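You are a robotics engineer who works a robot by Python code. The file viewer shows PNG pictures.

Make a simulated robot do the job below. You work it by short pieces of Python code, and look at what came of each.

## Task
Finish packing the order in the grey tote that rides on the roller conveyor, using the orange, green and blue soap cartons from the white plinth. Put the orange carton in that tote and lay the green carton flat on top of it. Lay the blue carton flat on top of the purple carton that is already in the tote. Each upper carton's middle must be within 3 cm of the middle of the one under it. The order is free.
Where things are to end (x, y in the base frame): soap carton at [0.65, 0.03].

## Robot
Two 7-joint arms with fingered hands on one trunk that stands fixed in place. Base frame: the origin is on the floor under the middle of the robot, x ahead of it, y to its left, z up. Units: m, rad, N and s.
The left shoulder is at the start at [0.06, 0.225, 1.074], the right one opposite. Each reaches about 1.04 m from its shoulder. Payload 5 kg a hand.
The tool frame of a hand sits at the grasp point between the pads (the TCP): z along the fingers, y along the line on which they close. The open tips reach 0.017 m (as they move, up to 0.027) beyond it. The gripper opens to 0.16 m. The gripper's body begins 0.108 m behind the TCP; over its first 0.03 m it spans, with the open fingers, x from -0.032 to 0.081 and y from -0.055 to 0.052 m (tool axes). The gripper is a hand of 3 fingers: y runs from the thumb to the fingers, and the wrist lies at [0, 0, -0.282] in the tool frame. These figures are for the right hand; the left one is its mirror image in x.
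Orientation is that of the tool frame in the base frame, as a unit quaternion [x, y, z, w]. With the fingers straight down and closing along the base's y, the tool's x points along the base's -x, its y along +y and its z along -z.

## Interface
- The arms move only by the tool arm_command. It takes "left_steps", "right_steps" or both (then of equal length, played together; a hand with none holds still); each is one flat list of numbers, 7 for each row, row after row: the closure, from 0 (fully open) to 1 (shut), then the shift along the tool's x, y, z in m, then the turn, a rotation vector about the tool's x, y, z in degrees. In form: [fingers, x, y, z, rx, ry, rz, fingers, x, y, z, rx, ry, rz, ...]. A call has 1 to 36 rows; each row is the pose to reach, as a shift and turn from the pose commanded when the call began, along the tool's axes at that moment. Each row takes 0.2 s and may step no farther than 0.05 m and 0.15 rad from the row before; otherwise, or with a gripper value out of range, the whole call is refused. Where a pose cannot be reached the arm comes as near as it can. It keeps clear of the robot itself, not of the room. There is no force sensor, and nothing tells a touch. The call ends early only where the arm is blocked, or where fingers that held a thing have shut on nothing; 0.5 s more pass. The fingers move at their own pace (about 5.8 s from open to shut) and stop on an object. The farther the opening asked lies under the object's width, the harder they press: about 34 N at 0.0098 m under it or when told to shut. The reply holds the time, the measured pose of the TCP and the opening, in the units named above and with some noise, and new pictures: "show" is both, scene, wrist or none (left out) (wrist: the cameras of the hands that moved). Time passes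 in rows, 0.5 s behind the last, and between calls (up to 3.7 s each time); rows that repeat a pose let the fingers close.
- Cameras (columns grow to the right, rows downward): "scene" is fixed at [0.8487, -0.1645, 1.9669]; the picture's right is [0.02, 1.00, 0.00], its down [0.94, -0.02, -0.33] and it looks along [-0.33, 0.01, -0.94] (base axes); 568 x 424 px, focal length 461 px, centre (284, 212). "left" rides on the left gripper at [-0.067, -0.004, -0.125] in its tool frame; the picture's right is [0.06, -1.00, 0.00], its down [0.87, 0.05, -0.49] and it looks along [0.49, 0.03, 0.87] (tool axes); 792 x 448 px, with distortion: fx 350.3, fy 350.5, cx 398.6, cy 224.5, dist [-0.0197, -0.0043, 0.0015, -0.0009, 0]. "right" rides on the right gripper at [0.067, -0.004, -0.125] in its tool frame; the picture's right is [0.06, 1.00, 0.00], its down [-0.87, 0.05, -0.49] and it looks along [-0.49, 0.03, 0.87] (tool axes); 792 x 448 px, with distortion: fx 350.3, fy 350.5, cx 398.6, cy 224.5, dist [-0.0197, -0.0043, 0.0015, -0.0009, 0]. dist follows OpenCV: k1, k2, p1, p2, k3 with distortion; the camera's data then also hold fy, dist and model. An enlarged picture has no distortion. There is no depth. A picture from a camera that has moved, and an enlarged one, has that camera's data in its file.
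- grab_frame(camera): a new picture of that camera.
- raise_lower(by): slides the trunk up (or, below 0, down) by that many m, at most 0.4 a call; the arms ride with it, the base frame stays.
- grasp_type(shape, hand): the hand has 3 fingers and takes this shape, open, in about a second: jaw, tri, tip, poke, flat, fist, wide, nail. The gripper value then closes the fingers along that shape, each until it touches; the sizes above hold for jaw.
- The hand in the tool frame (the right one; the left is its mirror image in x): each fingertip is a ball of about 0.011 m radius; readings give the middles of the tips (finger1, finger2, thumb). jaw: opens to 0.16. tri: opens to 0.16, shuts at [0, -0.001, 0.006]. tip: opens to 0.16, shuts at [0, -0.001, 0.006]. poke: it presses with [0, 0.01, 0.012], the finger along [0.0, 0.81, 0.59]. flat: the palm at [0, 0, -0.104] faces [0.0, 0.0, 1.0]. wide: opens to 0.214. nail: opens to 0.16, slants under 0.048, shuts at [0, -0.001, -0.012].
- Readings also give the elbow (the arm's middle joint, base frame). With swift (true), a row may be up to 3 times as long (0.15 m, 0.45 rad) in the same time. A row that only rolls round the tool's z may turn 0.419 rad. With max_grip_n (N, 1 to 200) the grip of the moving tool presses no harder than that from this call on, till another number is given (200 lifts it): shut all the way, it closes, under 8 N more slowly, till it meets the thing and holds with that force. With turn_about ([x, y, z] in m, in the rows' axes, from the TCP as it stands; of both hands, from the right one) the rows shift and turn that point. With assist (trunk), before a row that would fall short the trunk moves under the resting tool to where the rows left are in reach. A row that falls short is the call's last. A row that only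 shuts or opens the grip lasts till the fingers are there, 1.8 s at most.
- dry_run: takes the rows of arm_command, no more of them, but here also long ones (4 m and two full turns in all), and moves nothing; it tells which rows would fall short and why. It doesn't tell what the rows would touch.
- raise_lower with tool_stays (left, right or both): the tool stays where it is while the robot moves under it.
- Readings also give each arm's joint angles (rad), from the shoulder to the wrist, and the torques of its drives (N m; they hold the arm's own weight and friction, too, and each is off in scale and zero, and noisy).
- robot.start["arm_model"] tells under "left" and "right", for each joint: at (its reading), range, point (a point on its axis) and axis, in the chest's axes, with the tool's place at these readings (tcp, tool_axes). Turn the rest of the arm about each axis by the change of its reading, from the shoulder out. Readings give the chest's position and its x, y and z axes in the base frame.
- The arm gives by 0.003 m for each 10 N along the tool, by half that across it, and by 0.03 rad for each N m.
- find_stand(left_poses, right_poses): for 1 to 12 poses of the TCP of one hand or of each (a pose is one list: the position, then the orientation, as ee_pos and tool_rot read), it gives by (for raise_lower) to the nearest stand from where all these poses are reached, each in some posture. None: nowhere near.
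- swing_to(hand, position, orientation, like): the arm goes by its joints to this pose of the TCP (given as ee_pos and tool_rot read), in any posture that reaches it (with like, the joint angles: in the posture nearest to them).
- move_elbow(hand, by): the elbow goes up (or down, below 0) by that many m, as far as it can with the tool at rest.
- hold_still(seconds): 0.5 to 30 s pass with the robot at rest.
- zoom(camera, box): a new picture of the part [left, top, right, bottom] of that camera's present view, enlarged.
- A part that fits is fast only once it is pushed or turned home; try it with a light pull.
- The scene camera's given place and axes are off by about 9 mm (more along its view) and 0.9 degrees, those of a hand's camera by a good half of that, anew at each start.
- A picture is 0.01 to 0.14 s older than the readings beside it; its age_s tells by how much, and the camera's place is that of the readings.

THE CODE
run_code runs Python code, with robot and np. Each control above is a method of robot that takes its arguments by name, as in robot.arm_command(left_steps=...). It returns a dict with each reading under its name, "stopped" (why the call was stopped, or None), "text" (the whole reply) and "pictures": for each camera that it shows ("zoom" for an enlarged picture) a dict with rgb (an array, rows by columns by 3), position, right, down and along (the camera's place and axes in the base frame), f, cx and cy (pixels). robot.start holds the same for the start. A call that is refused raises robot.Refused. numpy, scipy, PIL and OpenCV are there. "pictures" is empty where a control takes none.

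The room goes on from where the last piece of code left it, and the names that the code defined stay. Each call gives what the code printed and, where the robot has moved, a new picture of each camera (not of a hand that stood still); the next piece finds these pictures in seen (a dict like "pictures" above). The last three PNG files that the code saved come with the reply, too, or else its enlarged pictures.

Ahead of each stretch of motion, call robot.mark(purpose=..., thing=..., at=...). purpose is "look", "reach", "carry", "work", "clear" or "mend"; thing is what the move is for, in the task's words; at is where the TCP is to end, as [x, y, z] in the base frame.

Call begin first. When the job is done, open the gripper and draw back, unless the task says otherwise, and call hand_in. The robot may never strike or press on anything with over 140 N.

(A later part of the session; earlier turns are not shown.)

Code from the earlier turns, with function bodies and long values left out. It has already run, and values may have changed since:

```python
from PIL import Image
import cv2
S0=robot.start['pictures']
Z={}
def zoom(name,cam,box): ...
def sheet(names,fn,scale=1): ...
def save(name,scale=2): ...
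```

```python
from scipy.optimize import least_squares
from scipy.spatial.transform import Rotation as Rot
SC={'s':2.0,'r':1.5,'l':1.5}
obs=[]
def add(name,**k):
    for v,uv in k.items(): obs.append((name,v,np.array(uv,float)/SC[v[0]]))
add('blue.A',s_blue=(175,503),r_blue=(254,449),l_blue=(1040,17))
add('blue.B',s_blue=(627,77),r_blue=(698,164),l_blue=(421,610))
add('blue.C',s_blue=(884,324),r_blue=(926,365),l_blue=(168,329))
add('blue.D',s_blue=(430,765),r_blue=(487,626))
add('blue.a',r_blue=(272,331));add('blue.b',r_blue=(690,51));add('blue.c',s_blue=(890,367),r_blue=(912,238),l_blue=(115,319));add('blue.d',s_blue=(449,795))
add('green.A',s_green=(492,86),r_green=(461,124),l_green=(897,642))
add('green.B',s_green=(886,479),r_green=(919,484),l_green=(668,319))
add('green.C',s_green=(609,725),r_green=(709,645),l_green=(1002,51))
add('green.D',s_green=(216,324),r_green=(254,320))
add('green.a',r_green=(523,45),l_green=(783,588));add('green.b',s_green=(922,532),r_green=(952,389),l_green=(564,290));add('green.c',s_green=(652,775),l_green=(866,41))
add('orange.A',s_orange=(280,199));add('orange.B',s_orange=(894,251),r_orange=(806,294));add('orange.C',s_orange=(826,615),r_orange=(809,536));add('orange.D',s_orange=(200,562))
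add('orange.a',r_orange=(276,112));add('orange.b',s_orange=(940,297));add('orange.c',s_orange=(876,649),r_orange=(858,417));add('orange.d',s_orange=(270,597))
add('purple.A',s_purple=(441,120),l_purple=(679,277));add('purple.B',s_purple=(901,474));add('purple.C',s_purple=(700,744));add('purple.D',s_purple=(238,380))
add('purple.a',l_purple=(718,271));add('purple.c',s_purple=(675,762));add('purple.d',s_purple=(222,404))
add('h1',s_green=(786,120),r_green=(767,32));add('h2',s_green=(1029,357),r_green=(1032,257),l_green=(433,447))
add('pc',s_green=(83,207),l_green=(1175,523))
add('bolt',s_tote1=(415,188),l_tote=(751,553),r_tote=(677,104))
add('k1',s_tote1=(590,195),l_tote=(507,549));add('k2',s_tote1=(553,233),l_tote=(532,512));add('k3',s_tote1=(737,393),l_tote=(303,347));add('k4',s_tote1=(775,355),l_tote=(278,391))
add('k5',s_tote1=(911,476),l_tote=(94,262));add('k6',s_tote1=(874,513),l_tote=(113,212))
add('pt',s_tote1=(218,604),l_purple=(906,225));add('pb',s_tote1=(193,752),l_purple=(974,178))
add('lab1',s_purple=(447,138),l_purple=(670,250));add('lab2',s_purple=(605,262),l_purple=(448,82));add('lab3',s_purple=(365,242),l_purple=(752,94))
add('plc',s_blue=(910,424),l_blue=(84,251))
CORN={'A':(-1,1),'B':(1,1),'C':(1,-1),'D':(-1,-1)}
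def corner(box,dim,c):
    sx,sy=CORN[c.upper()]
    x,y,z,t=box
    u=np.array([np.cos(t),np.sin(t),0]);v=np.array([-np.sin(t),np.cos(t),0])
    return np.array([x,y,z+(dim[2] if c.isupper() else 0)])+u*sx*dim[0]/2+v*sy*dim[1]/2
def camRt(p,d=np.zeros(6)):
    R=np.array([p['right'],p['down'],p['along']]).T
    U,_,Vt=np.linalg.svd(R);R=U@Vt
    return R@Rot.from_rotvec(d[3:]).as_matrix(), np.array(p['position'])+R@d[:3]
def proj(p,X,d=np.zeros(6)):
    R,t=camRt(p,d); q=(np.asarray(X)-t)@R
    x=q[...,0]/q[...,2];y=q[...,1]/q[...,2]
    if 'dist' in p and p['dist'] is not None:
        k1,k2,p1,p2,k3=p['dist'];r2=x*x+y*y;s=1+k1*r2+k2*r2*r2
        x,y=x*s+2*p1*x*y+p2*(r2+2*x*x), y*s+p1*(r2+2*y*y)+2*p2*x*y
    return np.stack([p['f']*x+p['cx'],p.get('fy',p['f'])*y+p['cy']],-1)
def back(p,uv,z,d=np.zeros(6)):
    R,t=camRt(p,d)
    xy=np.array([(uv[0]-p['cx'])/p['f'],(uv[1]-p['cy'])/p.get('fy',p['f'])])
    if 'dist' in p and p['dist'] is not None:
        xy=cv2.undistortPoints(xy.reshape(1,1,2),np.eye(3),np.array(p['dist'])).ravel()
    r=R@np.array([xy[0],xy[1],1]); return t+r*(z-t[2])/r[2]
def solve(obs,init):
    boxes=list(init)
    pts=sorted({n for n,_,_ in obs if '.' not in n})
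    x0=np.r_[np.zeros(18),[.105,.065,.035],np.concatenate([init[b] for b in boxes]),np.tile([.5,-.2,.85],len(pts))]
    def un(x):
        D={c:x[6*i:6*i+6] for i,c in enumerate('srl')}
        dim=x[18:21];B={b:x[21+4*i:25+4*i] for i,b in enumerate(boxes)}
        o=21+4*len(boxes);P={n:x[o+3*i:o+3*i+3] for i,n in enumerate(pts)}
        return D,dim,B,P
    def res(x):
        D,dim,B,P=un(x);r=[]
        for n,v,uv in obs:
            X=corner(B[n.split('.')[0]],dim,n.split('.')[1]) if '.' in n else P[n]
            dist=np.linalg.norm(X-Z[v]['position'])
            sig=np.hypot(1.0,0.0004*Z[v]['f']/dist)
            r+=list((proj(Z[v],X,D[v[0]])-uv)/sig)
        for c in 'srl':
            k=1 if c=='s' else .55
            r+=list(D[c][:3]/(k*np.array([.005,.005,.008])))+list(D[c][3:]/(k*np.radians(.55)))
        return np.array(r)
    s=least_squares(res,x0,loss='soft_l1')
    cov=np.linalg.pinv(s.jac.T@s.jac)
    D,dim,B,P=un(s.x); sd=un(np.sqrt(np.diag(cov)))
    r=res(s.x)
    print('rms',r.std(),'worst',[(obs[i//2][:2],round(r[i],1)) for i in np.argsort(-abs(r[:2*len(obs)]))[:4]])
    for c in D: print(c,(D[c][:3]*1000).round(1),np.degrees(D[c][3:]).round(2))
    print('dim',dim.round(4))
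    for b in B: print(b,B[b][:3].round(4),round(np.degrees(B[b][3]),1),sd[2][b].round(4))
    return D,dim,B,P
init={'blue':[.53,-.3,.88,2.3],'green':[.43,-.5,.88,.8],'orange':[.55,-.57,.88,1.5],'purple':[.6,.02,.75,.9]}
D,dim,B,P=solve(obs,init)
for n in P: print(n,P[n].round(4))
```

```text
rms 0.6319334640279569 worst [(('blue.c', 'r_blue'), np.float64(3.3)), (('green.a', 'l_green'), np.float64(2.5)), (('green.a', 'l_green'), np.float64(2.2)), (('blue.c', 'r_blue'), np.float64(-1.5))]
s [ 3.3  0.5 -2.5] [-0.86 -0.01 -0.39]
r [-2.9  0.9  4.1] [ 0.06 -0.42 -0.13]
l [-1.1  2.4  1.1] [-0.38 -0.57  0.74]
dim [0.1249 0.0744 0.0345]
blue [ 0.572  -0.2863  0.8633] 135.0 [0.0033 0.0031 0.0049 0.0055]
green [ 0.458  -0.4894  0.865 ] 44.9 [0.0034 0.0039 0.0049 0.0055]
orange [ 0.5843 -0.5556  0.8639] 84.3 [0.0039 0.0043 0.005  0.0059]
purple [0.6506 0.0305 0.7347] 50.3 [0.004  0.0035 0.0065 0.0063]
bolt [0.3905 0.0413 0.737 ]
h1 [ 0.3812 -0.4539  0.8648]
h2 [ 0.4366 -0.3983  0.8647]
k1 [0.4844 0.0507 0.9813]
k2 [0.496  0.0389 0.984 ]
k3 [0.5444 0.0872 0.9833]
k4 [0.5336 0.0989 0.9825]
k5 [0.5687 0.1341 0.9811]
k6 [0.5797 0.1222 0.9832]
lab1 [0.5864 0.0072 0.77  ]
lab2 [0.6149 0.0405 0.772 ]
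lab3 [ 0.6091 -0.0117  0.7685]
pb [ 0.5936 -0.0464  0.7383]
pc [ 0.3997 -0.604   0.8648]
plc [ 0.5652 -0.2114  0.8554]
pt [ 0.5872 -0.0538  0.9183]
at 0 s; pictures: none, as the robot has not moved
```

```python
def bs(v,uv,z): return back(Z[v],np.array(uv)/SC[v[0]],z,D[v[0]]).round(3)
zr=0.970;zf=0.735
print('rim inner',[bs('s_tote1',u,zr) for u in [(0,745),(475,245),(530,248),(1136,778)]])
print('rim inner',[bs('s_tote2',u,zr) for u in [(540,20),(292,262),(290,300),(850,848)]])
print('rim inner',[bs('s_tote3',u,zr) for u in [(440,0),(1136,607),(1136,668),(1005,845)]])
print('floor',[bs('s_tote1',u,zf) for u in [(60,845),(372,522),(408,521),(770,845)]])
print('floor',[bs('s_tote2',u,zf) for u in [(645,12),(358,310),(357,342),(640,662)]])
print('floor',[bs('s_tote3',u,zf) for u in [(160,0),(818,600),(820,628),(652,845)]])
print('pillars',[bs('s_tote2',u,0.918) for u in [(383,203),(403,216),(505,110),(492,90)]],[bs('s_tote1',u,0.918) for u in [(187,586),(218,604),(367,455),(347,424)]])
print('pillars bottom',[bs('s_tote2',u,zf) for u in [(424,273),(512,180)]])
print('rose',[bs('s_tote3',u,zf+.035) for u in [(555,463),(726,692),(606,791),(434,555)]])
print('blocks',[bs('s_tote2',u,.983) for u in [(288,313),(261,340),(381,462),(406,435)]])
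# top view ortho
def ortho(p,d,z,x0=0.1,x1=1.15,y0=-0.9,y1=0.6,s=700):
    xs=np.arange(x0,x1,1/s);ys=np.arange(y0,y1,1/s)
    G=np.stack(list(np.meshgrid(xs,ys,indexing='ij'))+[np.full((len(xs),len(ys)),z)],-1)
    uv=proj(p,G,d).astype(np.float32)-.5
    im=cv2.remap(p['rgb'].astype(np.uint8),uv[...,0],uv[...,1],cv2.INTER_CUBIC)
    for x in np.arange(np.ceil(x0*10)/10,x1,.1):
        r=int((x-x0)*s);cv2.line(im,(0,r),(im.shape[1],r),(255,255,0),1);cv2.putText(im,'%.1f'%x,(2,r-2),0,.45,(255,255,255),1)
    for y in np.arange(np.ceil(y0*10)/10,y1,.1):
        c=int((y-y0)*s);cv2.line(im,(c,0),(c,im.shape[0]),(255,255,0),1);cv2.putText(im,'%.1f'%y,(c+2,12),0,.45,(255,255,255),1)
    return im
Image.fromarray(ortho(S0['scene'],D['s'],zr)).save('o1.png')
Image.fromarray(S0['scene']['rgb'].astype(np.uint8)).resize((1136,848),Image.BICUBIC).save('o2.png')
zoom('s_robot','scene',[140,0,440,224]);save('s_robot')
```

```text
rim inner [array([ 0.639, -0.121,  0.97 ]), array([0.495, 0.019, 0.97 ]), array([0.496, 0.035, 0.97 ]), array([0.652, 0.191, 0.97 ])]
rim inner [array([ 0.64 , -0.122,  0.97 ]), array([ 0.741, -0.227,  0.97 ]), array([ 0.756, -0.228,  0.97 ]), array([ 0.965, -0.011,  0.97 ])]
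rim inner [array([0.635, 0.173, 0.97 ]), array([0.883, 0.421, 0.97 ]), array([0.906, 0.416, 0.97 ]), array([0.968, 0.353, 0.97 ])]
floor [array([ 0.624, -0.092,  0.735]), array([0.513, 0.019, 0.735]), array([0.513, 0.032, 0.735]), array([0.627, 0.147, 0.735])]
floor [array([ 0.588, -0.058,  0.735]), array([ 0.739, -0.209,  0.735]), array([ 0.755, -0.209,  0.735]), array([ 0.908, -0.072,  0.735])]
floor [array([0.583, 0.104, 0.735]), array([0.886, 0.403, 0.735]), array([0.898, 0.401, 0.735]), array([0.994, 0.306, 0.735])]
pillars [array([ 0.71 , -0.191,  0.918]), array([ 0.716, -0.182,  0.918]), array([ 0.67 , -0.137,  0.918]), array([ 0.661, -0.142,  0.918])] [array([ 0.582, -0.063,  0.918]), array([ 0.587, -0.054,  0.918]), array([ 0.542, -0.008,  0.918]), array([ 0.533, -0.013,  0.918])]
pillars bottom [array([ 0.721, -0.175,  0.735]), array([ 0.675, -0.129,  0.735])]
rose [array([0.821, 0.27 , 0.77 ]), array([0.925, 0.337, 0.77 ]), array([0.967, 0.274, 0.77 ]), array([0.862, 0.206, 0.77 ])]
blocks [array([ 0.762, -0.227,  0.983]), array([ 0.773, -0.238,  0.983]), array([ 0.821, -0.19 ,  0.983]), array([ 0.81 , -0.18 ,  0.983])]
at 0 s; pictures: o1.png, o2.png, s_robot.png
```

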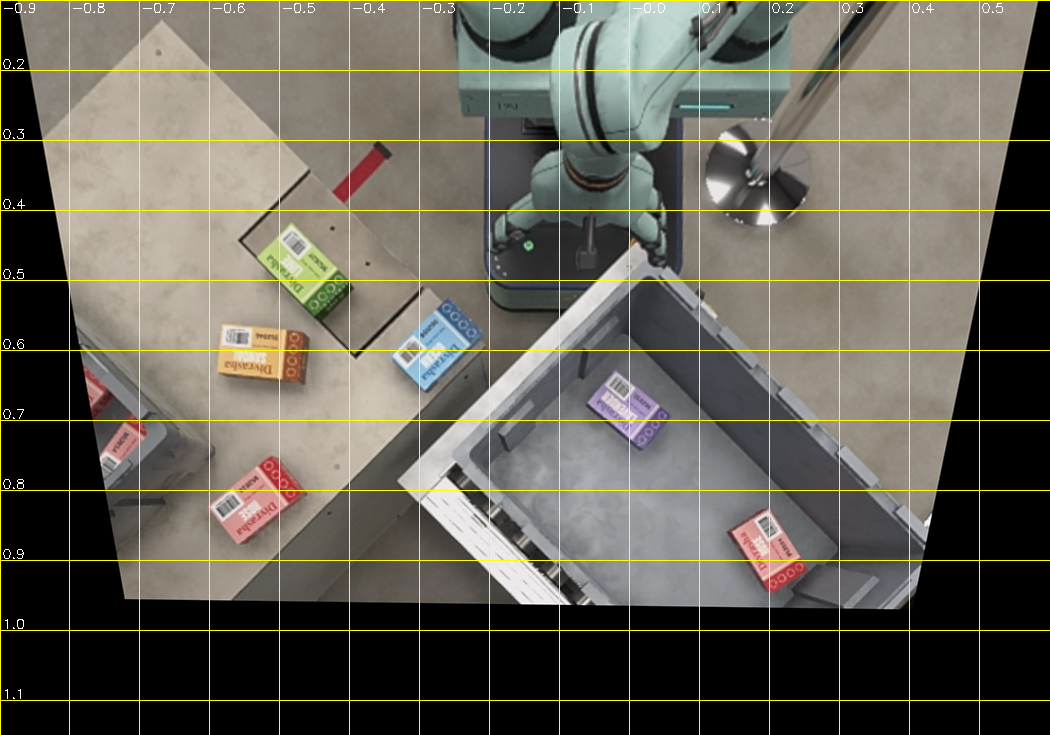

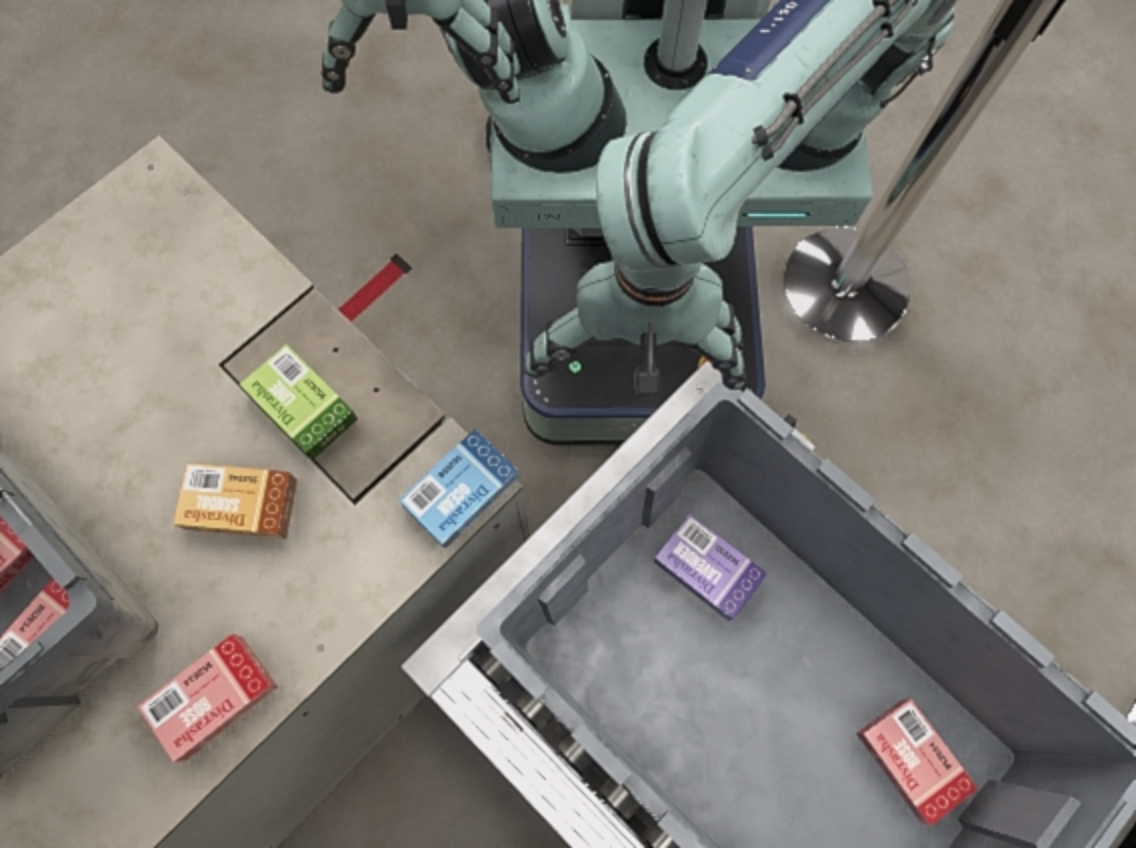

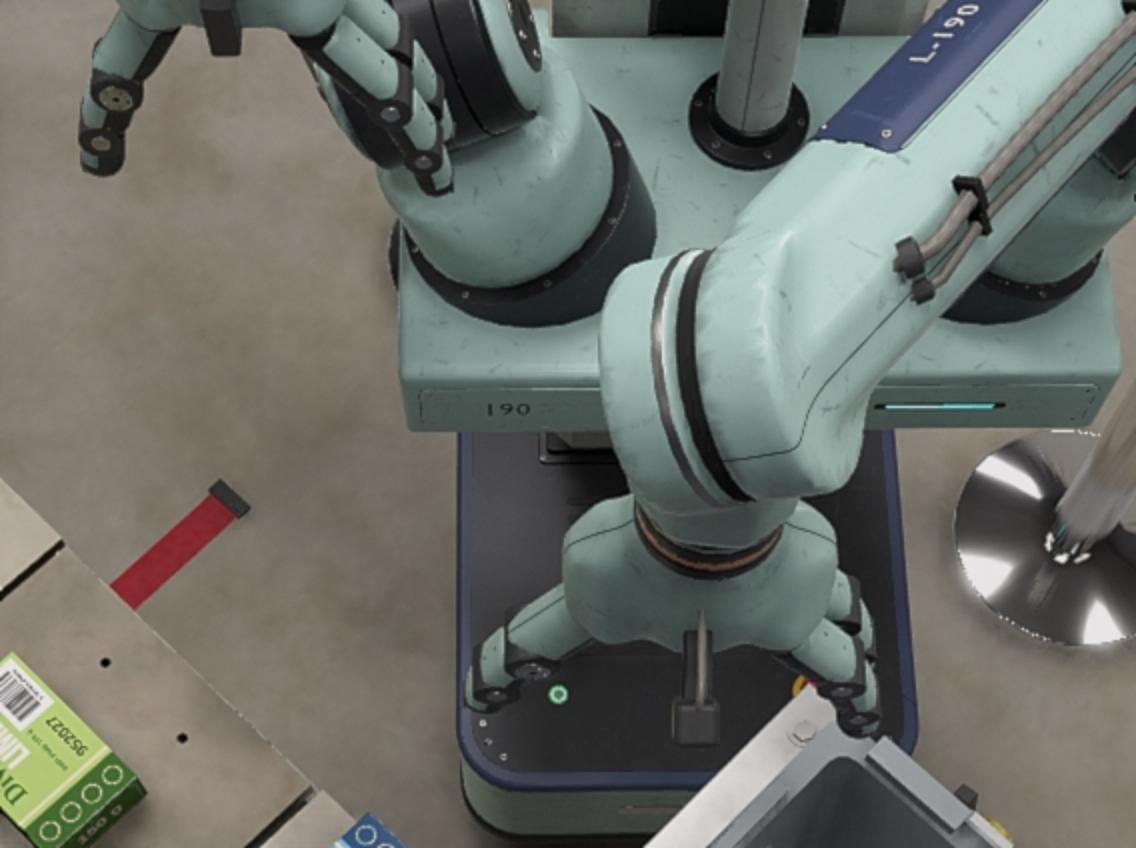

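```python
b0=lambda uv,z: back(S0['scene'],np.array(uv)/2,z,D['s']).round(3)
print('pole',b0((846,286),0.02))
print('supply bottom',b0((157,628),.864),b0((0,452),.864),b0((0,778),.864))
for z in (.98,1.02,1.1): print('supply rim',z,b0((97,600),z),b0((0,478),z),b0((0,700),z))
AM=robot.start['arm_model']
def fk(h,q,chest=np.array([0,-.0005,1.0726]),all=False):
    m=AM[h];R=np.eye(3);t=np.zeros(3);pts=[]
    for i in range(7):
        a=np.array(m['axis'][i]);a=a/np.linalg.norm(a);p=np.array(m['point'][i])
        pts.append(R@p+t+chest)
        Ri=Rot.from_rotvec(a*(q[i]-m['at'][i])).as_matrix()
        t=R@(p-Ri@p)+t;R=R@Ri
    T=R@np.array(m['tcp'])+t+chest;RT=R@np.array(m['tool_axes']).T
    return (T,RT,pts) if all else (T,RT)
R0=np.diag([-1.,1,-1])
def Ry(psi): return Rot.from_euler('z',psi,degrees=True).as_matrix()@R0
def ik(h,p,R,q0,chest=np.array([0,-.0005,1.0726])):
    def r(q):
        T,RT=fk(h,q,chest)
        return np.r_[(T-p)*100,Rot.from_matrix(RT@R.T).as_rotvec()*30,(q-q0)*.05]
    s=least_squares(r,q0);return s.x,np.linalg.norm(r(s.x)[:3])/100
def follow(h,wps,q,p0,psi0):
    for p,psi in wps:
        for s in np.linspace(0,1,8)[1:]:
            q,e=ik(h,np.array(p0)*(1-s)+np.array(p)*s,Ry(psi0*(1-s)+psi*s),q)
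        p0,psi0=p,psi
        print(p,psi,q.round(2),round(e,4),'elbow',fk(h,q,all=True)[2][3].round(2))
follow('left',[([.572,-.286,.98],-45),([.572,-.286,.9],-45),([.572,-.27,1.045],-30),([.65,.03,1.045],50),([.65,.03,.8],50)],np.array(AM['left']['at']),robot.start['left_ee_pos'],0)
for a,b in ((84.3,45),(-95.7,-135),(-95.7,-45)):
    print()
    follow('right',[([.584,-.556,.98],a),([.584,-.556,.9],a),([.66,-.25,1.045],b),([.73,-.09,1.045],b),([.764,-.057,.95],b),([.764,-.057,.77],b)],np.array(AM['right']['at']),robot.start['right_ee_pos'],0)
def pose(p,psi): return list(p)+list(Rot.from_matrix(Ry(psi)).as_quat())
print(robot.find_stand(left_poses=[pose([.572,-.286,.9],-45),pose([.572,-.27,1.045],-40),pose([.65,.03,.8],50)],right_poses=[pose([.584,-.556,.9],84),pose([.73,-.09,1.045],45),pose([.764,-.057,.95],45),pose([.764,-.057,.77],45)])['text'])
zoom('s_supply','scene',[0,210,200,400]);save('s_supply')
```

```text
pole [-0.126  0.507  0.02 ]
supply bottom [ 0.732 -0.64   0.864] [ 0.513 -0.863  0.864] [ 0.895 -0.795  0.864]
supply rim 0.98 [ 0.714 -0.657  0.98 ] [ 0.579 -0.784  0.98 ] [ 0.815 -0.742  0.98 ]
supply rim 1.02 [ 0.72  -0.637  1.02 ] [ 0.59  -0.759  1.02 ] [ 0.816 -0.718  1.02 ]
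supply rim 1.1 [ 0.731 -0.597  1.1  ] [ 0.612 -0.709  1.1  ] [ 0.819 -0.671  1.1  ]
[0.572, -0.286, 0.98] -45 [-0.81  1.31  0.02  0.56 -0.85  1.87  1.05] 0.0 elbow [ 0.33 -0.02  1.24]
[0.572, -0.286, 0.9] -45 [-0.77  1.32  0.06  0.75 -0.79  1.6   1.22] 0.0 elbow [ 0.34 -0.02  1.23]
[0.572, -0.27, 1.045] -30 [-0.83  1.3  -0.06  0.39 -0.91  2.11  1.13] 0.0 elbow [ 0.33 -0.03  1.24]
[0.65, 0.03, 1.045] 50 [-0.6   0.78 -0.31  1.18 -0.58  1.59  2.36] 0.0 elbow [0.32 0.16 1.37]
[0.65, 0.03, 0.8] 50 [-0.47  1.02 -0.27  1.43 -0.39  0.96  2.6 ] 0.0 elbow [0.39 0.14 1.29]

[0.584, -0.556, 0.98] 84.3 [ 0.26  0.51 -0.28  1.3  -0.58  1.39 -3.88] 0.0 elbow [ 0.28 -0.4   1.36]
[0.584, -0.556, 0.9] 84.3 [ 0.31  0.58 -0.27  1.4  -0.51  1.18 -3.8 ] 0.0 elbow [ 0.3  -0.41  1.34]
[0.66, -0.25, 1.045] 45 [-0.33  0.61 -0.37  1.28 -0.6   1.54 -2.75] 0.0 elbow [ 0.31 -0.26  1.39]
[0.73, -0.09, 1.045] 45 [-0.43  0.96 -0.35  0.77 -0.64  1.84 -2.71] 0.0 elbow [ 0.38 -0.17  1.31]
[0.764, -0.057, 0.95] 45 [-0.39  1.16 -0.32  0.64 -0.58  1.74 -2.64] 0.0 elbow [ 0.42 -0.14  1.24]
[0.764, -0.057, 0.77] 45 [-0.31  1.31 -0.26  0.82 -0.46  1.31 -2.45] 0.0 elbow [ 0.44 -0.14  1.17]

[0.584, -0.556, 0.98] -95.7 [ 0.27  0.51 -0.27  1.3  -0.59  1.4  -0.73] 0.0 elbow [ 0.28 -0.41  1.36]
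[0.584, -0.556, 0.9] -95.7 [ 0.32  0.58 -0.26  1.4  -0.52  1.18 -0.66] 0.0 elbow [ 0.3  -0.42  1.34]
[0.66, -0.25, 1.045] -135 [-0.32  0.61 -0.36  1.28 -0.61  1.54  0.4 ] 0.0 elbow [ 0.31 -0.27  1.39]
[0.73, -0.09, 1.045] -135 [-0.43  0.96 -0.33  0.77 -0.65  1.84  0.43] 0.0 elbow [ 0.38 -0.17  1.31]
[0.764, -0.057, 0.95] -135 [-0.38  1.16 -0.3   0.64 -0.6   1.74  0.51] 0.0 elbow [ 0.42 -0.14  1.24]
[0.764, -0.057, 0.77] -135 [-0.3   1.31 -0.25  0.82 -0.48  1.31  0.7 ] 0.0 elbow [ 0.44 -0.15  1.17]

[0.584, -0.556, 0.98] -95.7 [ 0.27  0.51 -0.27  1.3  -0.59  1.4  -0.73] 0.0 elbow [ 0.28 -0.41  1.36]
[0.584, -0.556, 0.9] -95.7 [ 0.32  0.58 -0.26  1.4  -0.52  1.18 -0.66] 0.0 elbow [ 0.3  -0.42  1.34]
[0.66, -0.25, 1.045] -45 [-0.14  0.59 -0.05  1.28 -0.79  1.57 -1.07] 0.0 elbow [ 0.31 -0.3   1.38]
[0.73, -0.09, 1.045] -45 [-0.33  0.94 -0.06  0.77 -0.87  1.86 -1.06] 0.0 elbow [ 0.39 -0.19  1.3 ]
[0.764, -0.057, 0.95] -45 [-0.31  1.15 -0.04  0.64 -0.84  1.76 -0.99] 0.0 elbow [ 0.42 -0.16  1.23]
[0.764, -0.057, 0.77] -45 [-0.21  1.3   0.01  0.82 -0.76  1.34 -0.77] 0.0 elbow [ 0.45 -0.17  1.17]
by: None
at 0 s; pictures: scene, s_supply.png
```

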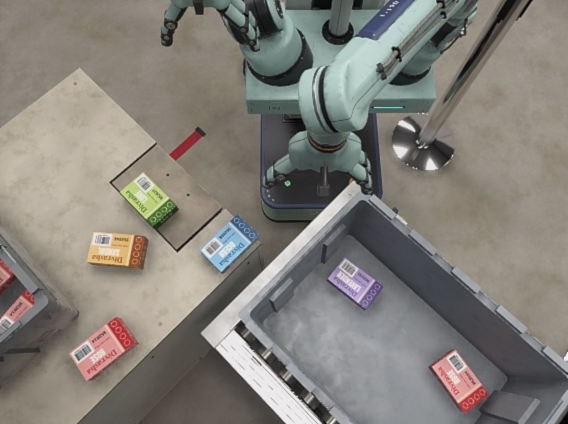

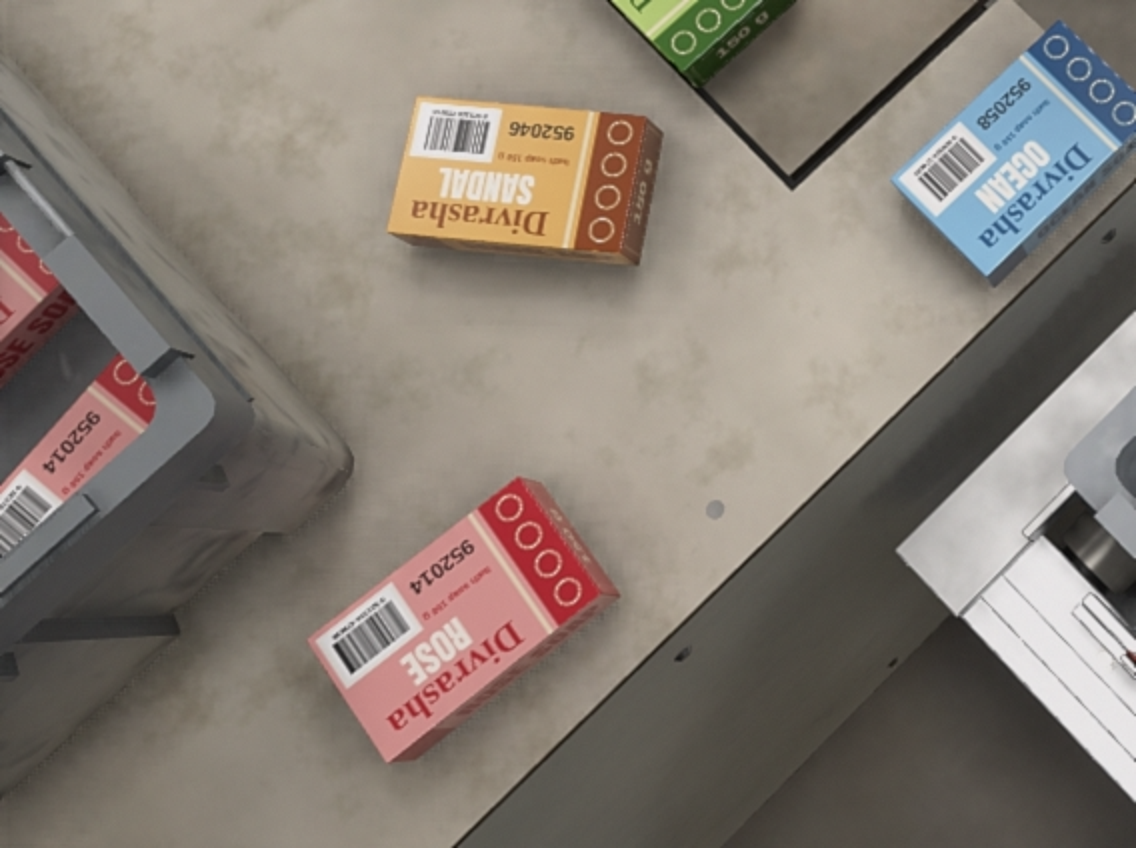

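```python
from scipy.interpolate import BSpline
CMD={h:dict(p=np.array(robot.start[h+'_ee_pos']),R=Rot.from_quat(robot.start[h+'_tool_rot']).as_matrix(),psi=0.,g=0.) for h in ('left','right')}
def rows_of(h,poses):
    c=CMD[h];out=[]
    for p,R,g in poses:
        out+= [float(g)]+list(map(float,c['R'].T@(np.array(p)-c['p'])))+list(map(float,Rot.from_matrix(c['R'].T@R).as_rotvec(degrees=True)))
    return out
def dry(h,wps):
    r=robot.dry_run(**{h+'_steps':rows_of(h,[(p,Ry(a),0.3) for p,a in wps])});print(r['text'])
dry('left',[([.572,-.286,.98],-45),([.572,-.286,.9],-45),([.572,-.27,1.045],-40),([.65,.03,1.045],50),([.65,.03,.8],50)])
dry('left',[([.572,-.286,.98],-45),([.572,-.286,.9],-45),([.56,-.26,1.02],-40),([.56,-.22,1.05],-30),([.65,.03,1.045],50),([.65,.03,.8],50)])
dry('right',[([.584,-.556,.98],-95),([.584,-.556,.9],-95),([.66,-.25,1.045],-120),([.73,-.09,1.045],-135),([.764,-.057,.95],-135),([.764,-.057,.77],-135)])
dry('right',[([.584,-.556,.98],-95),([.584,-.556,.9],-95),([.66,-.25,1.045],-120),([.73,-.09,1.045],-135),([.75,-.07,.95],-135),([.75,-.07,.77],-135)])
for z in (1.0,1.2,1.4,1.6): print(z,proj(S0['scene'],np.array([-.126,.507,z]),D['s']))
```

```text
every row is in reach
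left fingertips at the last pose, as now bent (base frame): [[0.59, 0.1, 0.794], [0.571, 0.077, 0.794], [0.72, -0.029, 0.795]]
every row is in reach
left fingertips at the last pose, as now bent (base frame): [[0.59, 0.1, 0.794], [0.571, 0.077, 0.794], [0.72, -0.029, 0.795]]
right hand would fall short: row 5, 6 (row 5: the arm would meet the other arm; short by 0.071 m and 0.0 rad; another posture of the arm reaches the last pose; with assist the robot looks for a place from which the rows are in reach)
right fingertips at the last pose, as now bent (base frame): [[0.838, -0.109, 0.764], [0.817, -0.13, 0.764], [0.698, 0.009, 0.766]]
right hand would fall short: row 5, 6 (row 5: the arm would meet the other arm; short by 0.049 m and 0.0 rad; another posture of the arm reaches the last pose; with assist the robot looks for a place from which the rows are in reach)
right fingertips at the last pose, as now bent (base frame): [[0.824, -0.122, 0.764], [0.803, -0.143, 0.764], [0.684, -0.004, 0.766]]
1.0 [528.95649402 -24.45008272]
1.2 [573.86528727 -95.40697698]
1.4 [ 638.83544187 -198.06126932]
1.6 [ 741.17544401 -359.76075368]
at 0 s; pictures: scene
```

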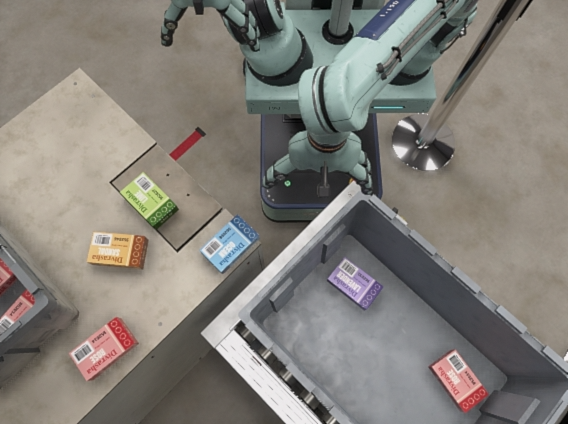

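```python
def spline(ctrl,n=600):
    ctrl=np.array(ctrl,float);k=min(2,len(ctrl)-1);m=len(ctrl)
    t=np.r_[np.zeros(k),np.linspace(0,1,m-k+1),np.ones(k)]
    return BSpline(t,ctrl,k)(np.linspace(0,1,n))
def plan(h,ctrl,vmax=.21,acc=.35,wmax=.68,nmin=1):
    """ctrl rows: x,y,z,psi,g (control points after the present pose)"""
    c=CMD[h];C=spline([list(c['p'])+[c['psi'],c['g']]]+[list(x) for x in ctrl])
    d=np.diff(C,axis=0)
    ds=np.maximum(np.linalg.norm(d[:,:3],axis=1),abs(np.radians(d[:,3]))*vmax/wmax)+1e-9
    s=np.r_[0,np.cumsum(ds)];L=s[-1]
    v=min(vmax,np.sqrt(L*acc));ta=v/acc;T=L/v+ta
    n=max(nmin,int(np.ceil(T/.2)));t=np.linspace(0,T,n+1)[1:]
    st=np.where(t<ta,.5*acc*t*t,np.where(t>T-ta,L-.5*acc*(T-t)**2,v*(t-ta/2)))
    return np.stack([np.interp(st,s,C[:,i]) for i in range(5)],1)
def report(r,h):
    R=Rot.from_quat(r[h+'_tool_rot']).as_matrix()
    print('t',r['time_s'],'stopped',r['stopped'],'pos',r[h+'_ee_pos'],'cmd',CMD[h]['p'].round(4),'roterr',Rot.from_matrix(R@CMD[h]['R'].T).as_rotvec(degrees=True).round(2))
    for k in ('_width','_fingertips','_joint angles','_joint torques','_elbow'): print(k,r[h+k])
    print('chest',r['chest position'])
def check(h,W):
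    print(len(W),robot.dry_run(**{h+'_steps':rows_of(h,[(w[:3],Ry(w[3]),w[4]) for w in W])})['text'])
def go(h,W,**kw):
    global last
    r=robot.arm_command(**{h+'_steps':rows_of(h,[(w[:3],Ry(w[3]),min(1,max(0,w[4]))) for w in W])},**kw)
    w=W[-1];CMD[h].update(p=np.array(w[:3],float),R=Ry(w[3]),psi=float(w[3]),g=float(w[4]))
    last=r;report(r,h)
    if r['stopped']: print(r['text'])
    return r
W=plan('left',[[.572,-.286,1.08,-45,.28],[.572,-.286,.96,-45,.28]])
print(W.round(3))
robot.mark(purpose='reach',thing='blue soap carton',at=[.572,-.286,.898])
r=go('left',W)
```

```text
[[ 5.2400e-01 -9.9000e-02  1.1630e+00 -1.1600e+00  7.0000e-03]
 [ 5.2800e-01 -1.1400e-01  1.1560e+00 -4.6390e+00  2.9000e-02]
 [ 5.3400e-01 -1.3900e-01  1.1430e+00 -1.0437e+01  6.5000e-02]
 [ 5.4200e-01 -1.7000e-01  1.1250e+00 -1.7765e+01  1.1100e-01]
 [ 5.5000e-01 -2.0100e-01  1.1040e+00 -2.5121e+01  1.5600e-01]
 [ 5.5800e-01 -2.3100e-01  1.0790e+00 -3.2053e+01  1.9900e-01]
 [ 5.6400e-01 -2.5600e-01  1.0490e+00 -3.8036e+01  2.3700e-01]
 [ 5.6900e-01 -2.7500e-01  1.0150e+00 -4.2485e+01  2.6400e-01]
 [ 5.7100e-01 -2.8400e-01  9.8500e-01 -4.4501e+01  2.7700e-01]
 [ 5.7200e-01 -2.8600e-01  9.6600e-01 -4.4969e+01  2.8000e-01]
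 [ 5.7200e-01 -2.8600e-01  9.6000e-01 -4.5000e+01  2.8000e-01]]
t 2.7 stopped None pos [0.5726, -0.2864, 0.9582] cmd [ 0.572 -0.286  0.96 ] roterr [-0.12  0.3   0.33]
_width 0.1145
_fingertips [[-0.015, 0.0665, 0.0072], [0.015, 0.0676, 0.0065], [-0.0001, -0.0694, 0.0051]]
_joint angles [-0.801, 1.306, 0.021, 0.618, -0.812, 1.787, 1.101]
_joint torques [-10.48, -46.3, -0.11, -13.58, 0.28, -0.14, 0.0]
_elbow [0.3362, -0.0205, 1.2352]
chest [-0.0, -0.0006, 1.0726]
at 3 s; pictures: scene, left
```

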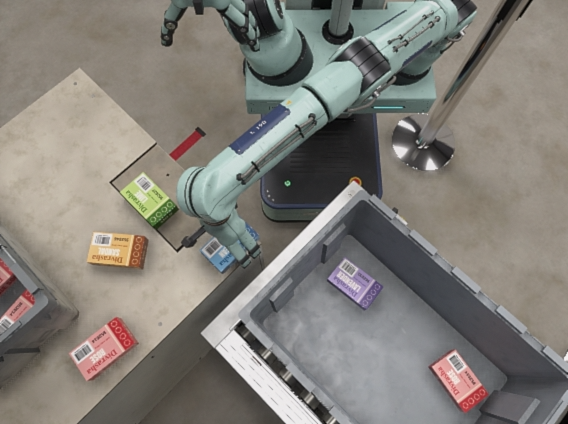

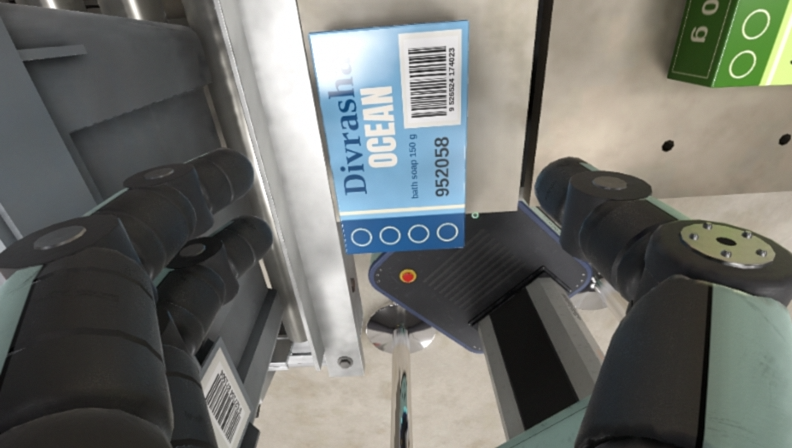

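```python
def overlay(name,boxes,fn=None,scale=1.5):
    p=Z[name];im=cv2.resize(p['rgb'].astype(np.uint8),None,fx=scale,fy=scale,interpolation=cv2.INTER_CUBIC)
    for b,box in boxes.items():
        o={}
        for c in 'ABCDabcd':
            uv=proj(p,corner(box,dim,c),D[name[0]])*scale
            if 0<uv[0]<im.shape[1] and 0<uv[1]<im.shape[0]:
                cv2.circle(im,tuple(int(x) for x in uv),6,(255,0,0) if c.isupper() else (255,255,0),1);o[c]=uv.round(0).tolist()
        print(b,o)
    Image.fromarray(im).save((fn or name)+'.png')
Z['l_1']=seen['left']
overlay('l_1',{k:B[k] for k in ('blue','green')})
for n in ('h1','h2','bolt'): print(n,proj(Z['l_1'],P[n],D['l'])*1.5)
```

```text
blue {'A': [710.0, 36.0], 'B': [702.0, 371.0], 'C': [528.0, 382.0], 'D': [473.0, 55.0], 'a': [692.0, 36.0], 'b': [689.0, 331.0], 'c': [536.0, 342.0], 'd': [492.0, 53.0]}
green {'B': [1073.0, 134.0], 'b': [1005.0, 119.0]}
h1 [1180.37343155  210.14621032]
h2 [1006.58722001  220.2783131 ]
bolt [522.07833421 541.70808879]
at 3 s; pictures: l_1.png
```

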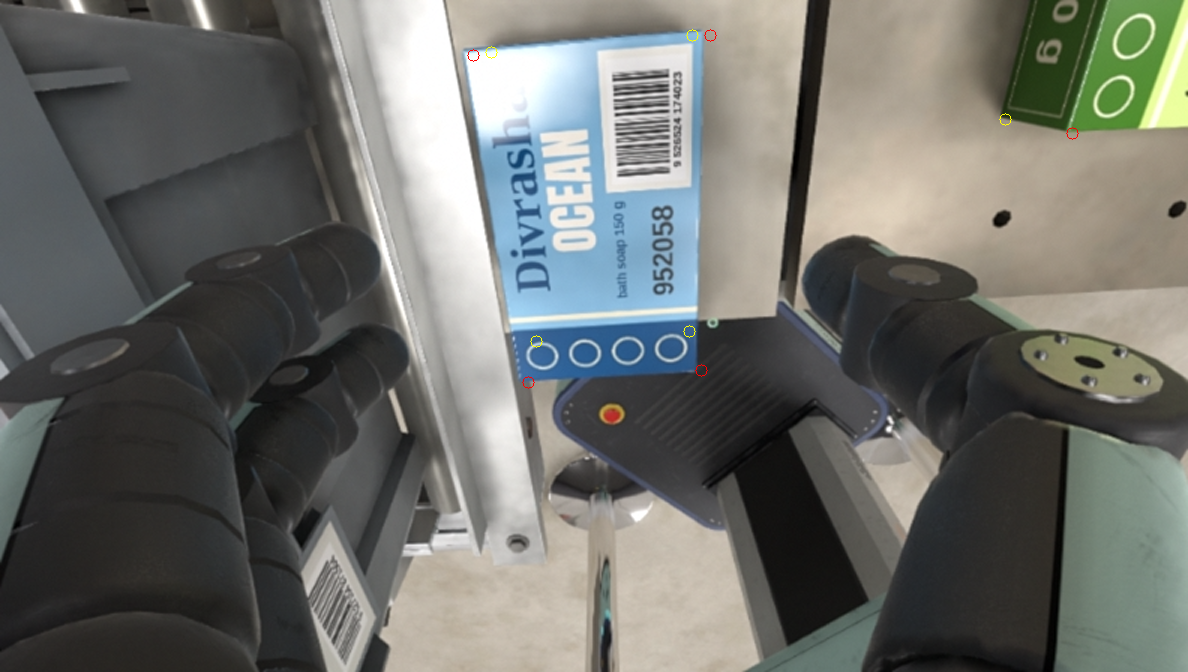

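```python
add('blue.A',l_1=(703,30));add('blue.B',l_1=(696,370));add('blue.C',l_1=(520,381));add('blue.D',l_1=(463,49))
add('green.B',l_1=(1068,131));add('green.b',l_1=(1001,116));add('h1',l_1=(1177,209));add('h2',l_1=(1002,218));add('bolt',l_1=(517,543))
D,dim,B,P=solve(obs,B)
for n in ('k1','k2','k3','k6','pt','pb','h1'): print(n,P[n].round(4))
```

```text
rms 0.6327205392005008 worst [(('blue.c', 'r_blue'), np.float64(3.4)), (('green.a', 'l_green'), np.float64(2.7)), (('green.a', 'l_green'), np.float64(2.5)), (('purple.a', 'l_purple'), np.float64(-1.7))]
s [ 2.8  0.  -0.4] [-0.99 -0.1  -0.51]
r [-5.1  3.7  6.3] [ 0.02 -0.43 -0.23]
l [0.7 1.3 1.1] [-0.24 -0.42  0.63]
dim [0.1246 0.0742 0.0343]
blue [ 0.5745 -0.2881  0.8645] 135.1 [0.0012 0.0015 0.0036 0.0056]
green [ 0.4613 -0.4909  0.8663] 45.0 [0.0014 0.0014 0.0036 0.0057]
orange [ 0.5874 -0.5566  0.8652] 84.4 [0.0018 0.002  0.0037 0.006 ]
purple [0.6523 0.0278 0.7357] 50.4 [0.0023 0.0021 0.0051 0.0062]
k1 [0.4859 0.0478 0.981 ]
k2 [0.4975 0.0361 0.9837]
k3 [0.5457 0.0844 0.9831]
k6 [0.5807 0.1194 0.9831]
pt [ 0.5889 -0.0562  0.9186]
pb [ 0.5957 -0.0491  0.7392]
h1 [ 0.3847 -0.4555  0.866 ]
at 3 s; pictures: none, as the robot has not moved
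```

```python
W=plan('left',[[.574,-.2877,.93,-45,.33],[.574,-.2877,.893,-45,.38]],vmax=.12,acc=.25)
w=W[-1].copy();w[4]=1.0
W=np.vstack([W,w])
r=go('left',W,max_grip_n=18)
```

```text
t 6.3 stopped None pos [0.5752, -0.2872, 0.8935] cmd [ 0.574  -0.2877  0.893 ] roterr [-0.12  0.3   0.33]
_width 0.0686
_fingertips [[-0.0155, 0.0433, 0.0062], [0.0152, 0.044, 0.0054], [0.0001, -0.0478, 0.0047]]
_joint angles [-0.771, 1.337, 0.038, 0.735, -0.757, 1.59, 1.21]
_joint torques [-10.64, -47.05, 0.19, -13.36, 0.2, -0.1, -0.02]
_elbow [0.3471, -0.0186, 1.2246]
chest [0.0001, -0.0006, 1.0727]
at 6 s; pictures: scene, left
```

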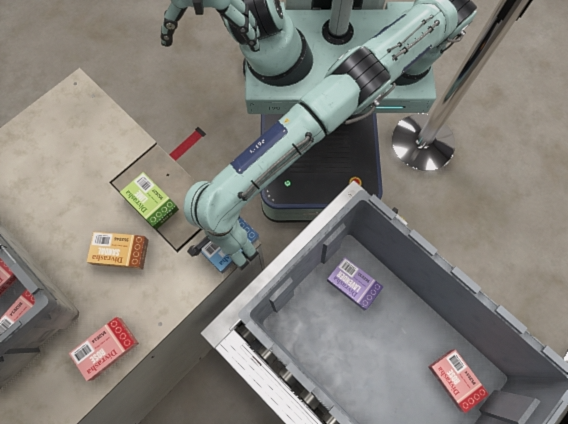

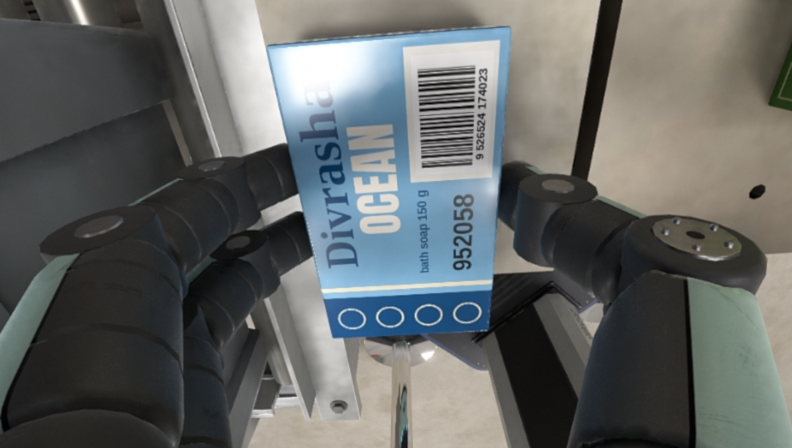

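```python
Z['l_2']=seen['left'];L2=last
overlay('l_2',{k:B[k] for k in ('blue','green')})
for n in ('h2','bolt'): print(n,proj(Z['l_2'],P[n],D['l'])*1.5)
```

```text
blue {'A': [764.0, 39.0], 'B': [731.0, 494.0], 'C': [496.0, 508.0], 'D': [392.0, 70.0], 'a': [726.0, 39.0], 'b': [710.0, 424.0], 'c': [511.0, 436.0], 'd': [437.0, 63.0]}
green {'b': [1153.0, 158.0]}
h2 [1135.87536979  288.32517273]
bolt [508.48745728 608.60673719]
at 6 s; pictures: l_2.png
```

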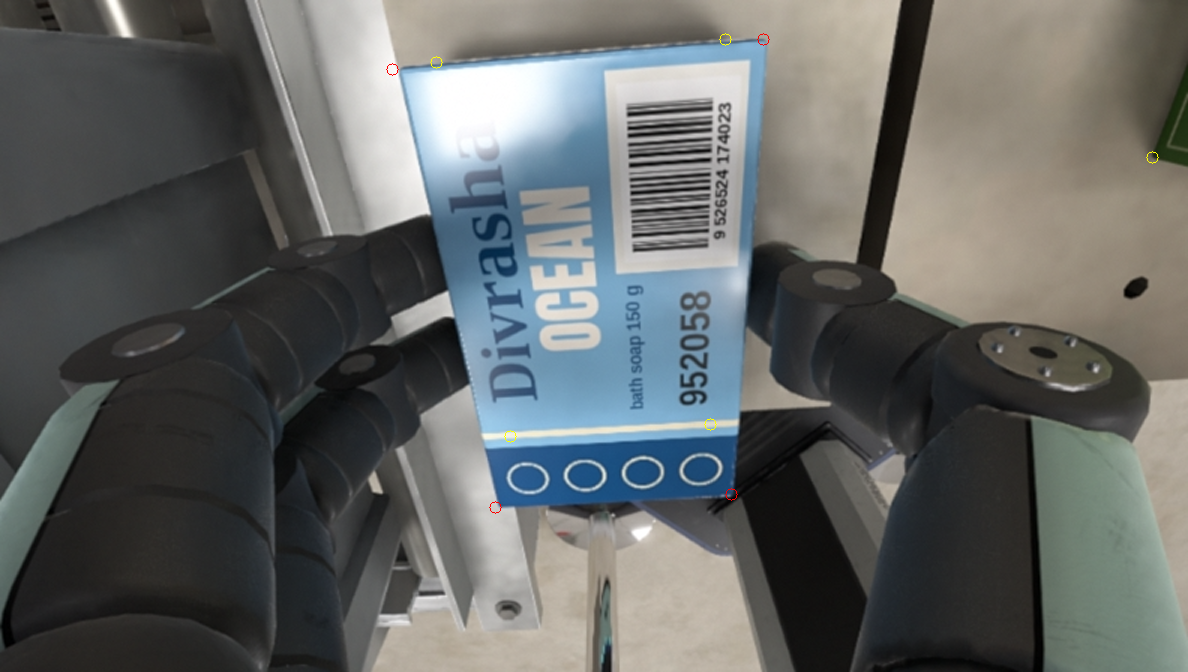

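```python
add('green.b',l_2=(1153,158));add('h2',l_2=(1136,288));add('bolt',l_2=(508,609))
add('blue2.A',l_2=(766,39));add('blue2.B',l_2=(734,496));add('blue2.C',l_2=(499,507));add('blue2.D',l_2=(400,67))
B['blue2']=B['blue'].copy()
D,dim,B,P=solve(obs,B)
uvf=lambda p: np.array([(p[...,0]+p[...,1]),(p[...,0]-p[...,1])]).T*np.sqrt(.5)
print('near rim',uvf(bs('s_tote1',(0,745),zr)),'left rim',uvf(bs('s_tote1',(1136,778),zr)),'right rim',uvf(bs('s_tote2',(850,848),zr)))
print('near fl',uvf(bs('s_tote1',(60,845),zf)),'left fl',uvf(bs('s_tote1',(770,845),zf)),'right fl',uvf(bs('s_tote2',(357,342),zf)))
print('pillar',uvf(P['pt']),uvf(P['pb']),'block',uvf(P['k2']),uvf(P['k3']),uvf(P['k6']),'purple',uvf(B['purple'][:3]))
def boxdist(Q,lo,hi):
    return np.linalg.norm(np.maximum(np.maximum(np.array(lo)-Q,Q-np.array(hi)),0),axis=1)
OB={'near':[([.335,.3,.7],[.367,.72,.985]),([.335,.3,.7],[.372,.72,.86]),([.335,.3,.7],[.377,.72,.78])],
    'left':[([.335,.3,.7],[.95,.331,.985]),([.335,.3,.7],[.95,.337,.88]),([.335,.3,.7],[.95,.343,.79])],
    'right':[([.335,.696,.7],[.95,.725,.985]),([.335,.69,.7],[.95,.725,.88]),([.335,.685,.7],[.95,.725,.79])],
    'pil':[([.36,.39,.7],[.384,.457,.92]),([.36,.573,.7],[.384,.64,.92]),([.36,.39,.7],[.387,.457,.8]),([.36,.573,.7],[.387,.64,.8])]}
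def handpts(h,held):
    s=1 if h=='right' else -1
    pts=[[x,y,z] for x in (-.027,.027) for y,z in ((.065,.015),(.076,-.025),(.09,-.056),(.075,-.1))]
    pts+=[[x,y,z] for x in (-.014,.014) for y,z in ((-.068,.015),(-.08,-.025),(-.097,-.056),(-.078,-.1))]
    pts+=[[s*.085,y,z] for y in (-.02,.02) for z in (-.105,-.15)]+[[x,y,-.15] for x in (-.035,.035) for y in (-.06,.06)]
    pts+=[[.06*np.cos(a),.06*np.sin(a),-.25] for a in np.linspace(0,6.28,12)]
    if held: pts+=[[x,y,z] for x in np.linspace(-.0625,.0625,11) for y in np.linspace(-.0385,.0365,7) for z in (.029,-.006)]
    return np.array(pts)
def clear(h,W,held=True):
    c=CMD[h];W=np.vstack([list(c['p'])+[c['psi'],0],W]);out={}
    for t in np.linspace(0,len(W)-1,len(W)*6):
        w=np.array([np.interp(t,np.arange(len(W)),W[:,i]) for i in range(4)])
        X=handpts(h,held)@Ry(w[3]).T+w[:3];Q=np.c_[uvf(X),X[:,2]]
        for k,bl in OB.items():
            d=min(boxdist(Q,*b).min() for b in bl)
            if k not in out or d<out[k][0]: out[k]=(round(float(d),3),round(float(t),1))
    print(out)
np.set_printoptions(suppress=True,linewidth=150)
tx,ty=.6545,.0255
W=plan('left',[[.572,-.288,1.0,-40,1],[.575,-.255,1.06,-25,1],[.66,-.04,1.065,42,1],[.66,.02,1.0,50.3,1],[tx,ty,.90,50.3,1],[tx,ty,.85,50.3,1]])
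print(W.round(3));clear('left',W);check('left',W)
```

```text
rms 0.630034497581089 worst [(('blue.c', 'r_blue'), np.float64(3.4)), (('green.a', 'l_green'), np.float64(2.9)), (('green.a', 'l_green'), np.float64(2.6)), (('purple.a', 'l_purple'), np.float64(-1.7))]
s [ 2.8 -0.5 -0.2] [-1.02 -0.1  -0.49]
r [-4.8  3.9  6.4] [ 0.02 -0.45 -0.22]
l [0.7 1.6 1.2] [-0.19 -0.43  0.64]
dim [0.1246 0.0741 0.0343]
blue [ 0.5745 -0.288   0.8647] 135.1 [0.0011 0.0015 0.0036 0.0055]
green [ 0.4613 -0.4906  0.8664] 45.0 [0.0014 0.0013 0.0036 0.0056]
orange [ 0.5873 -0.5564  0.8654] 84.4 [0.0017 0.0019 0.0036 0.0059]
purple [0.6524 0.0277 0.736 ] 50.4 [0.0023 0.002  0.005  0.0062]
blue2 [ 0.5737 -0.2887  0.8644] 134.9 [0.0013 0.0015 0.0036 0.007 ]
near rim [0.36628131 0.54022958] left rim [0.5946768  0.32880465] right rim [0.67387276 0.69084333]
near fl [0.3754737  0.50982399] left fl [0.54659354 0.34294679] right fl [0.3860803  0.68447936]
pillar [0.37667716 0.45614332] [0.3866282  0.45606906] block [0.37736373 0.32624317] [0.44554006 0.32618908] [0.49507905 0.32621637] purple [0.48094642 0.441715  ]
[[  0.574  -0.288   0.899 -44.695   1.   ]
 [  0.574  -0.288   0.919 -43.706   1.   ]
 [  0.573  -0.286   0.951 -41.749   1.   ]
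 [  0.573  -0.283   0.991 -38.431   1.   ]
 [  0.573  -0.272   1.029 -32.78    1.   ]
 [  0.578  -0.252   1.046 -25.324   1.   ]
 [  0.586  -0.23    1.054 -17.868   1.   ]
 [  0.594  -0.207   1.058 -10.413   1.   ]
 [  0.603  -0.184   1.061  -2.957   1.   ]
 [  0.612  -0.16    1.062   4.499   1.   ]
 [  0.622  -0.136   1.063  11.955   1.   ]
 [  0.631  -0.112   1.062  19.41    1.   ]
 [  0.64   -0.087   1.061  26.866   1.   ]
 [  0.649  -0.061   1.057  34.322   1.   ]
 [  0.657  -0.032   1.047  41.778   1.   ]
 [  0.66   -0.002   1.023  47.261   1.   ]
 [  0.659   0.016   0.987  49.639   1.   ]
 [  0.657   0.023   0.948  50.3     1.   ]
 [  0.655   0.025   0.908  50.3     1.   ]
 [  0.655   0.025   0.876  50.3     1.   ]
 [  0.655   0.025   0.856  50.3     1.   ]
 [  0.654   0.026   0.85   50.3     1.   ]]
{'near': (0.032, 15.4), 'left': (0.022, 22.0), 'right': (0.073, 0.0), 'pil': (0.031, 17.8)}
22 every row is in reach
left fingertips at the last pose, as now bent (base frame): [[0.631, 0.065, 0.844], [0.611, 0.042, 0.844], [0.691, -0.005, 0.845]]
at 6 s; pictures: scene
```

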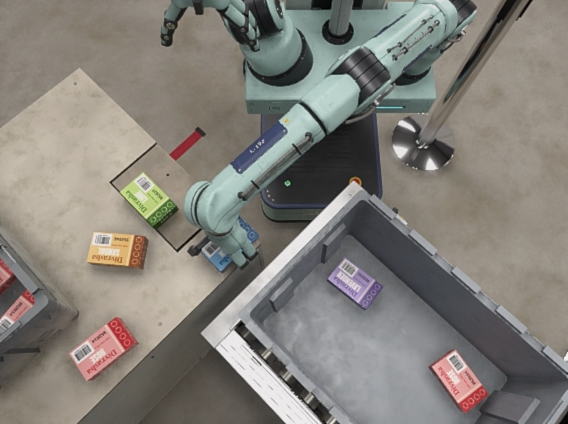

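```python
W=plan('left',[[.572,-.288,1.0,-40,1],[.575,-.255,1.06,-25,1],[.66,-.04,1.065,42,1],[.66,.02,1.0,50.3,1],[tx,ty,.91,50.3,1],[tx,ty,.865,50.3,1]])
robot.mark(purpose='carry',thing='blue soap carton',at=[tx,ty,.799])
r=go('left',W)
```

```text
t 11.2 stopped None pos [0.6542, 0.0248, 0.8655] cmd [0.6545 0.0255 0.865 ] roterr [0.26 0.25 0.11]
_width 0.0683
_fingertips [[-0.0155, 0.0433, 0.0062], [0.0147, 0.0429, 0.0057], [0.0001, -0.0478, 0.0047]]
_joint angles [-0.489, 0.944, -0.243, 1.379, -0.471, 1.127, 2.581]
_joint torques [-13.81, -39.22, -0.42, -13.59, 0.26, 0.01, -0.03]
_elbow [0.3718, 0.1507, 1.3208]
chest [0.0002, -0.0005, 1.0728]
at 11 s; pictures: scene, left
```

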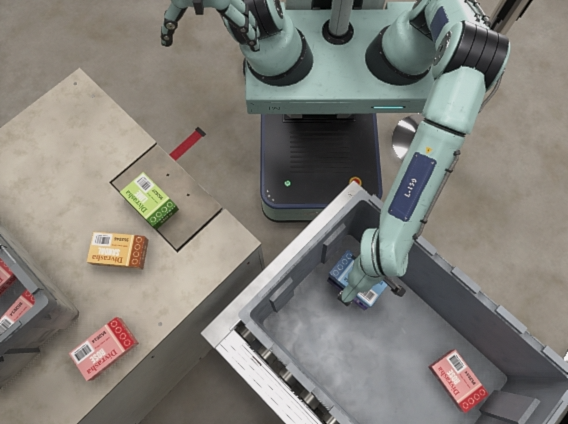

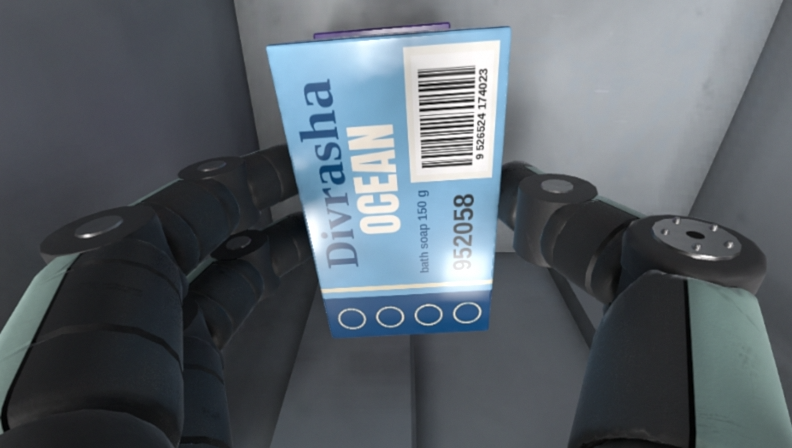

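```python
zoom('l_3','left',[255,0,525,152])
overlay('l_3',{'purple':B['purple']})
```

```text
purple {'B': [290.0, 177.0], 'C': [871.0, 127.0], 'b': [337.0, 170.0], 'c': [840.0, 127.0]}
at 11 s; pictures: l_3.png
```

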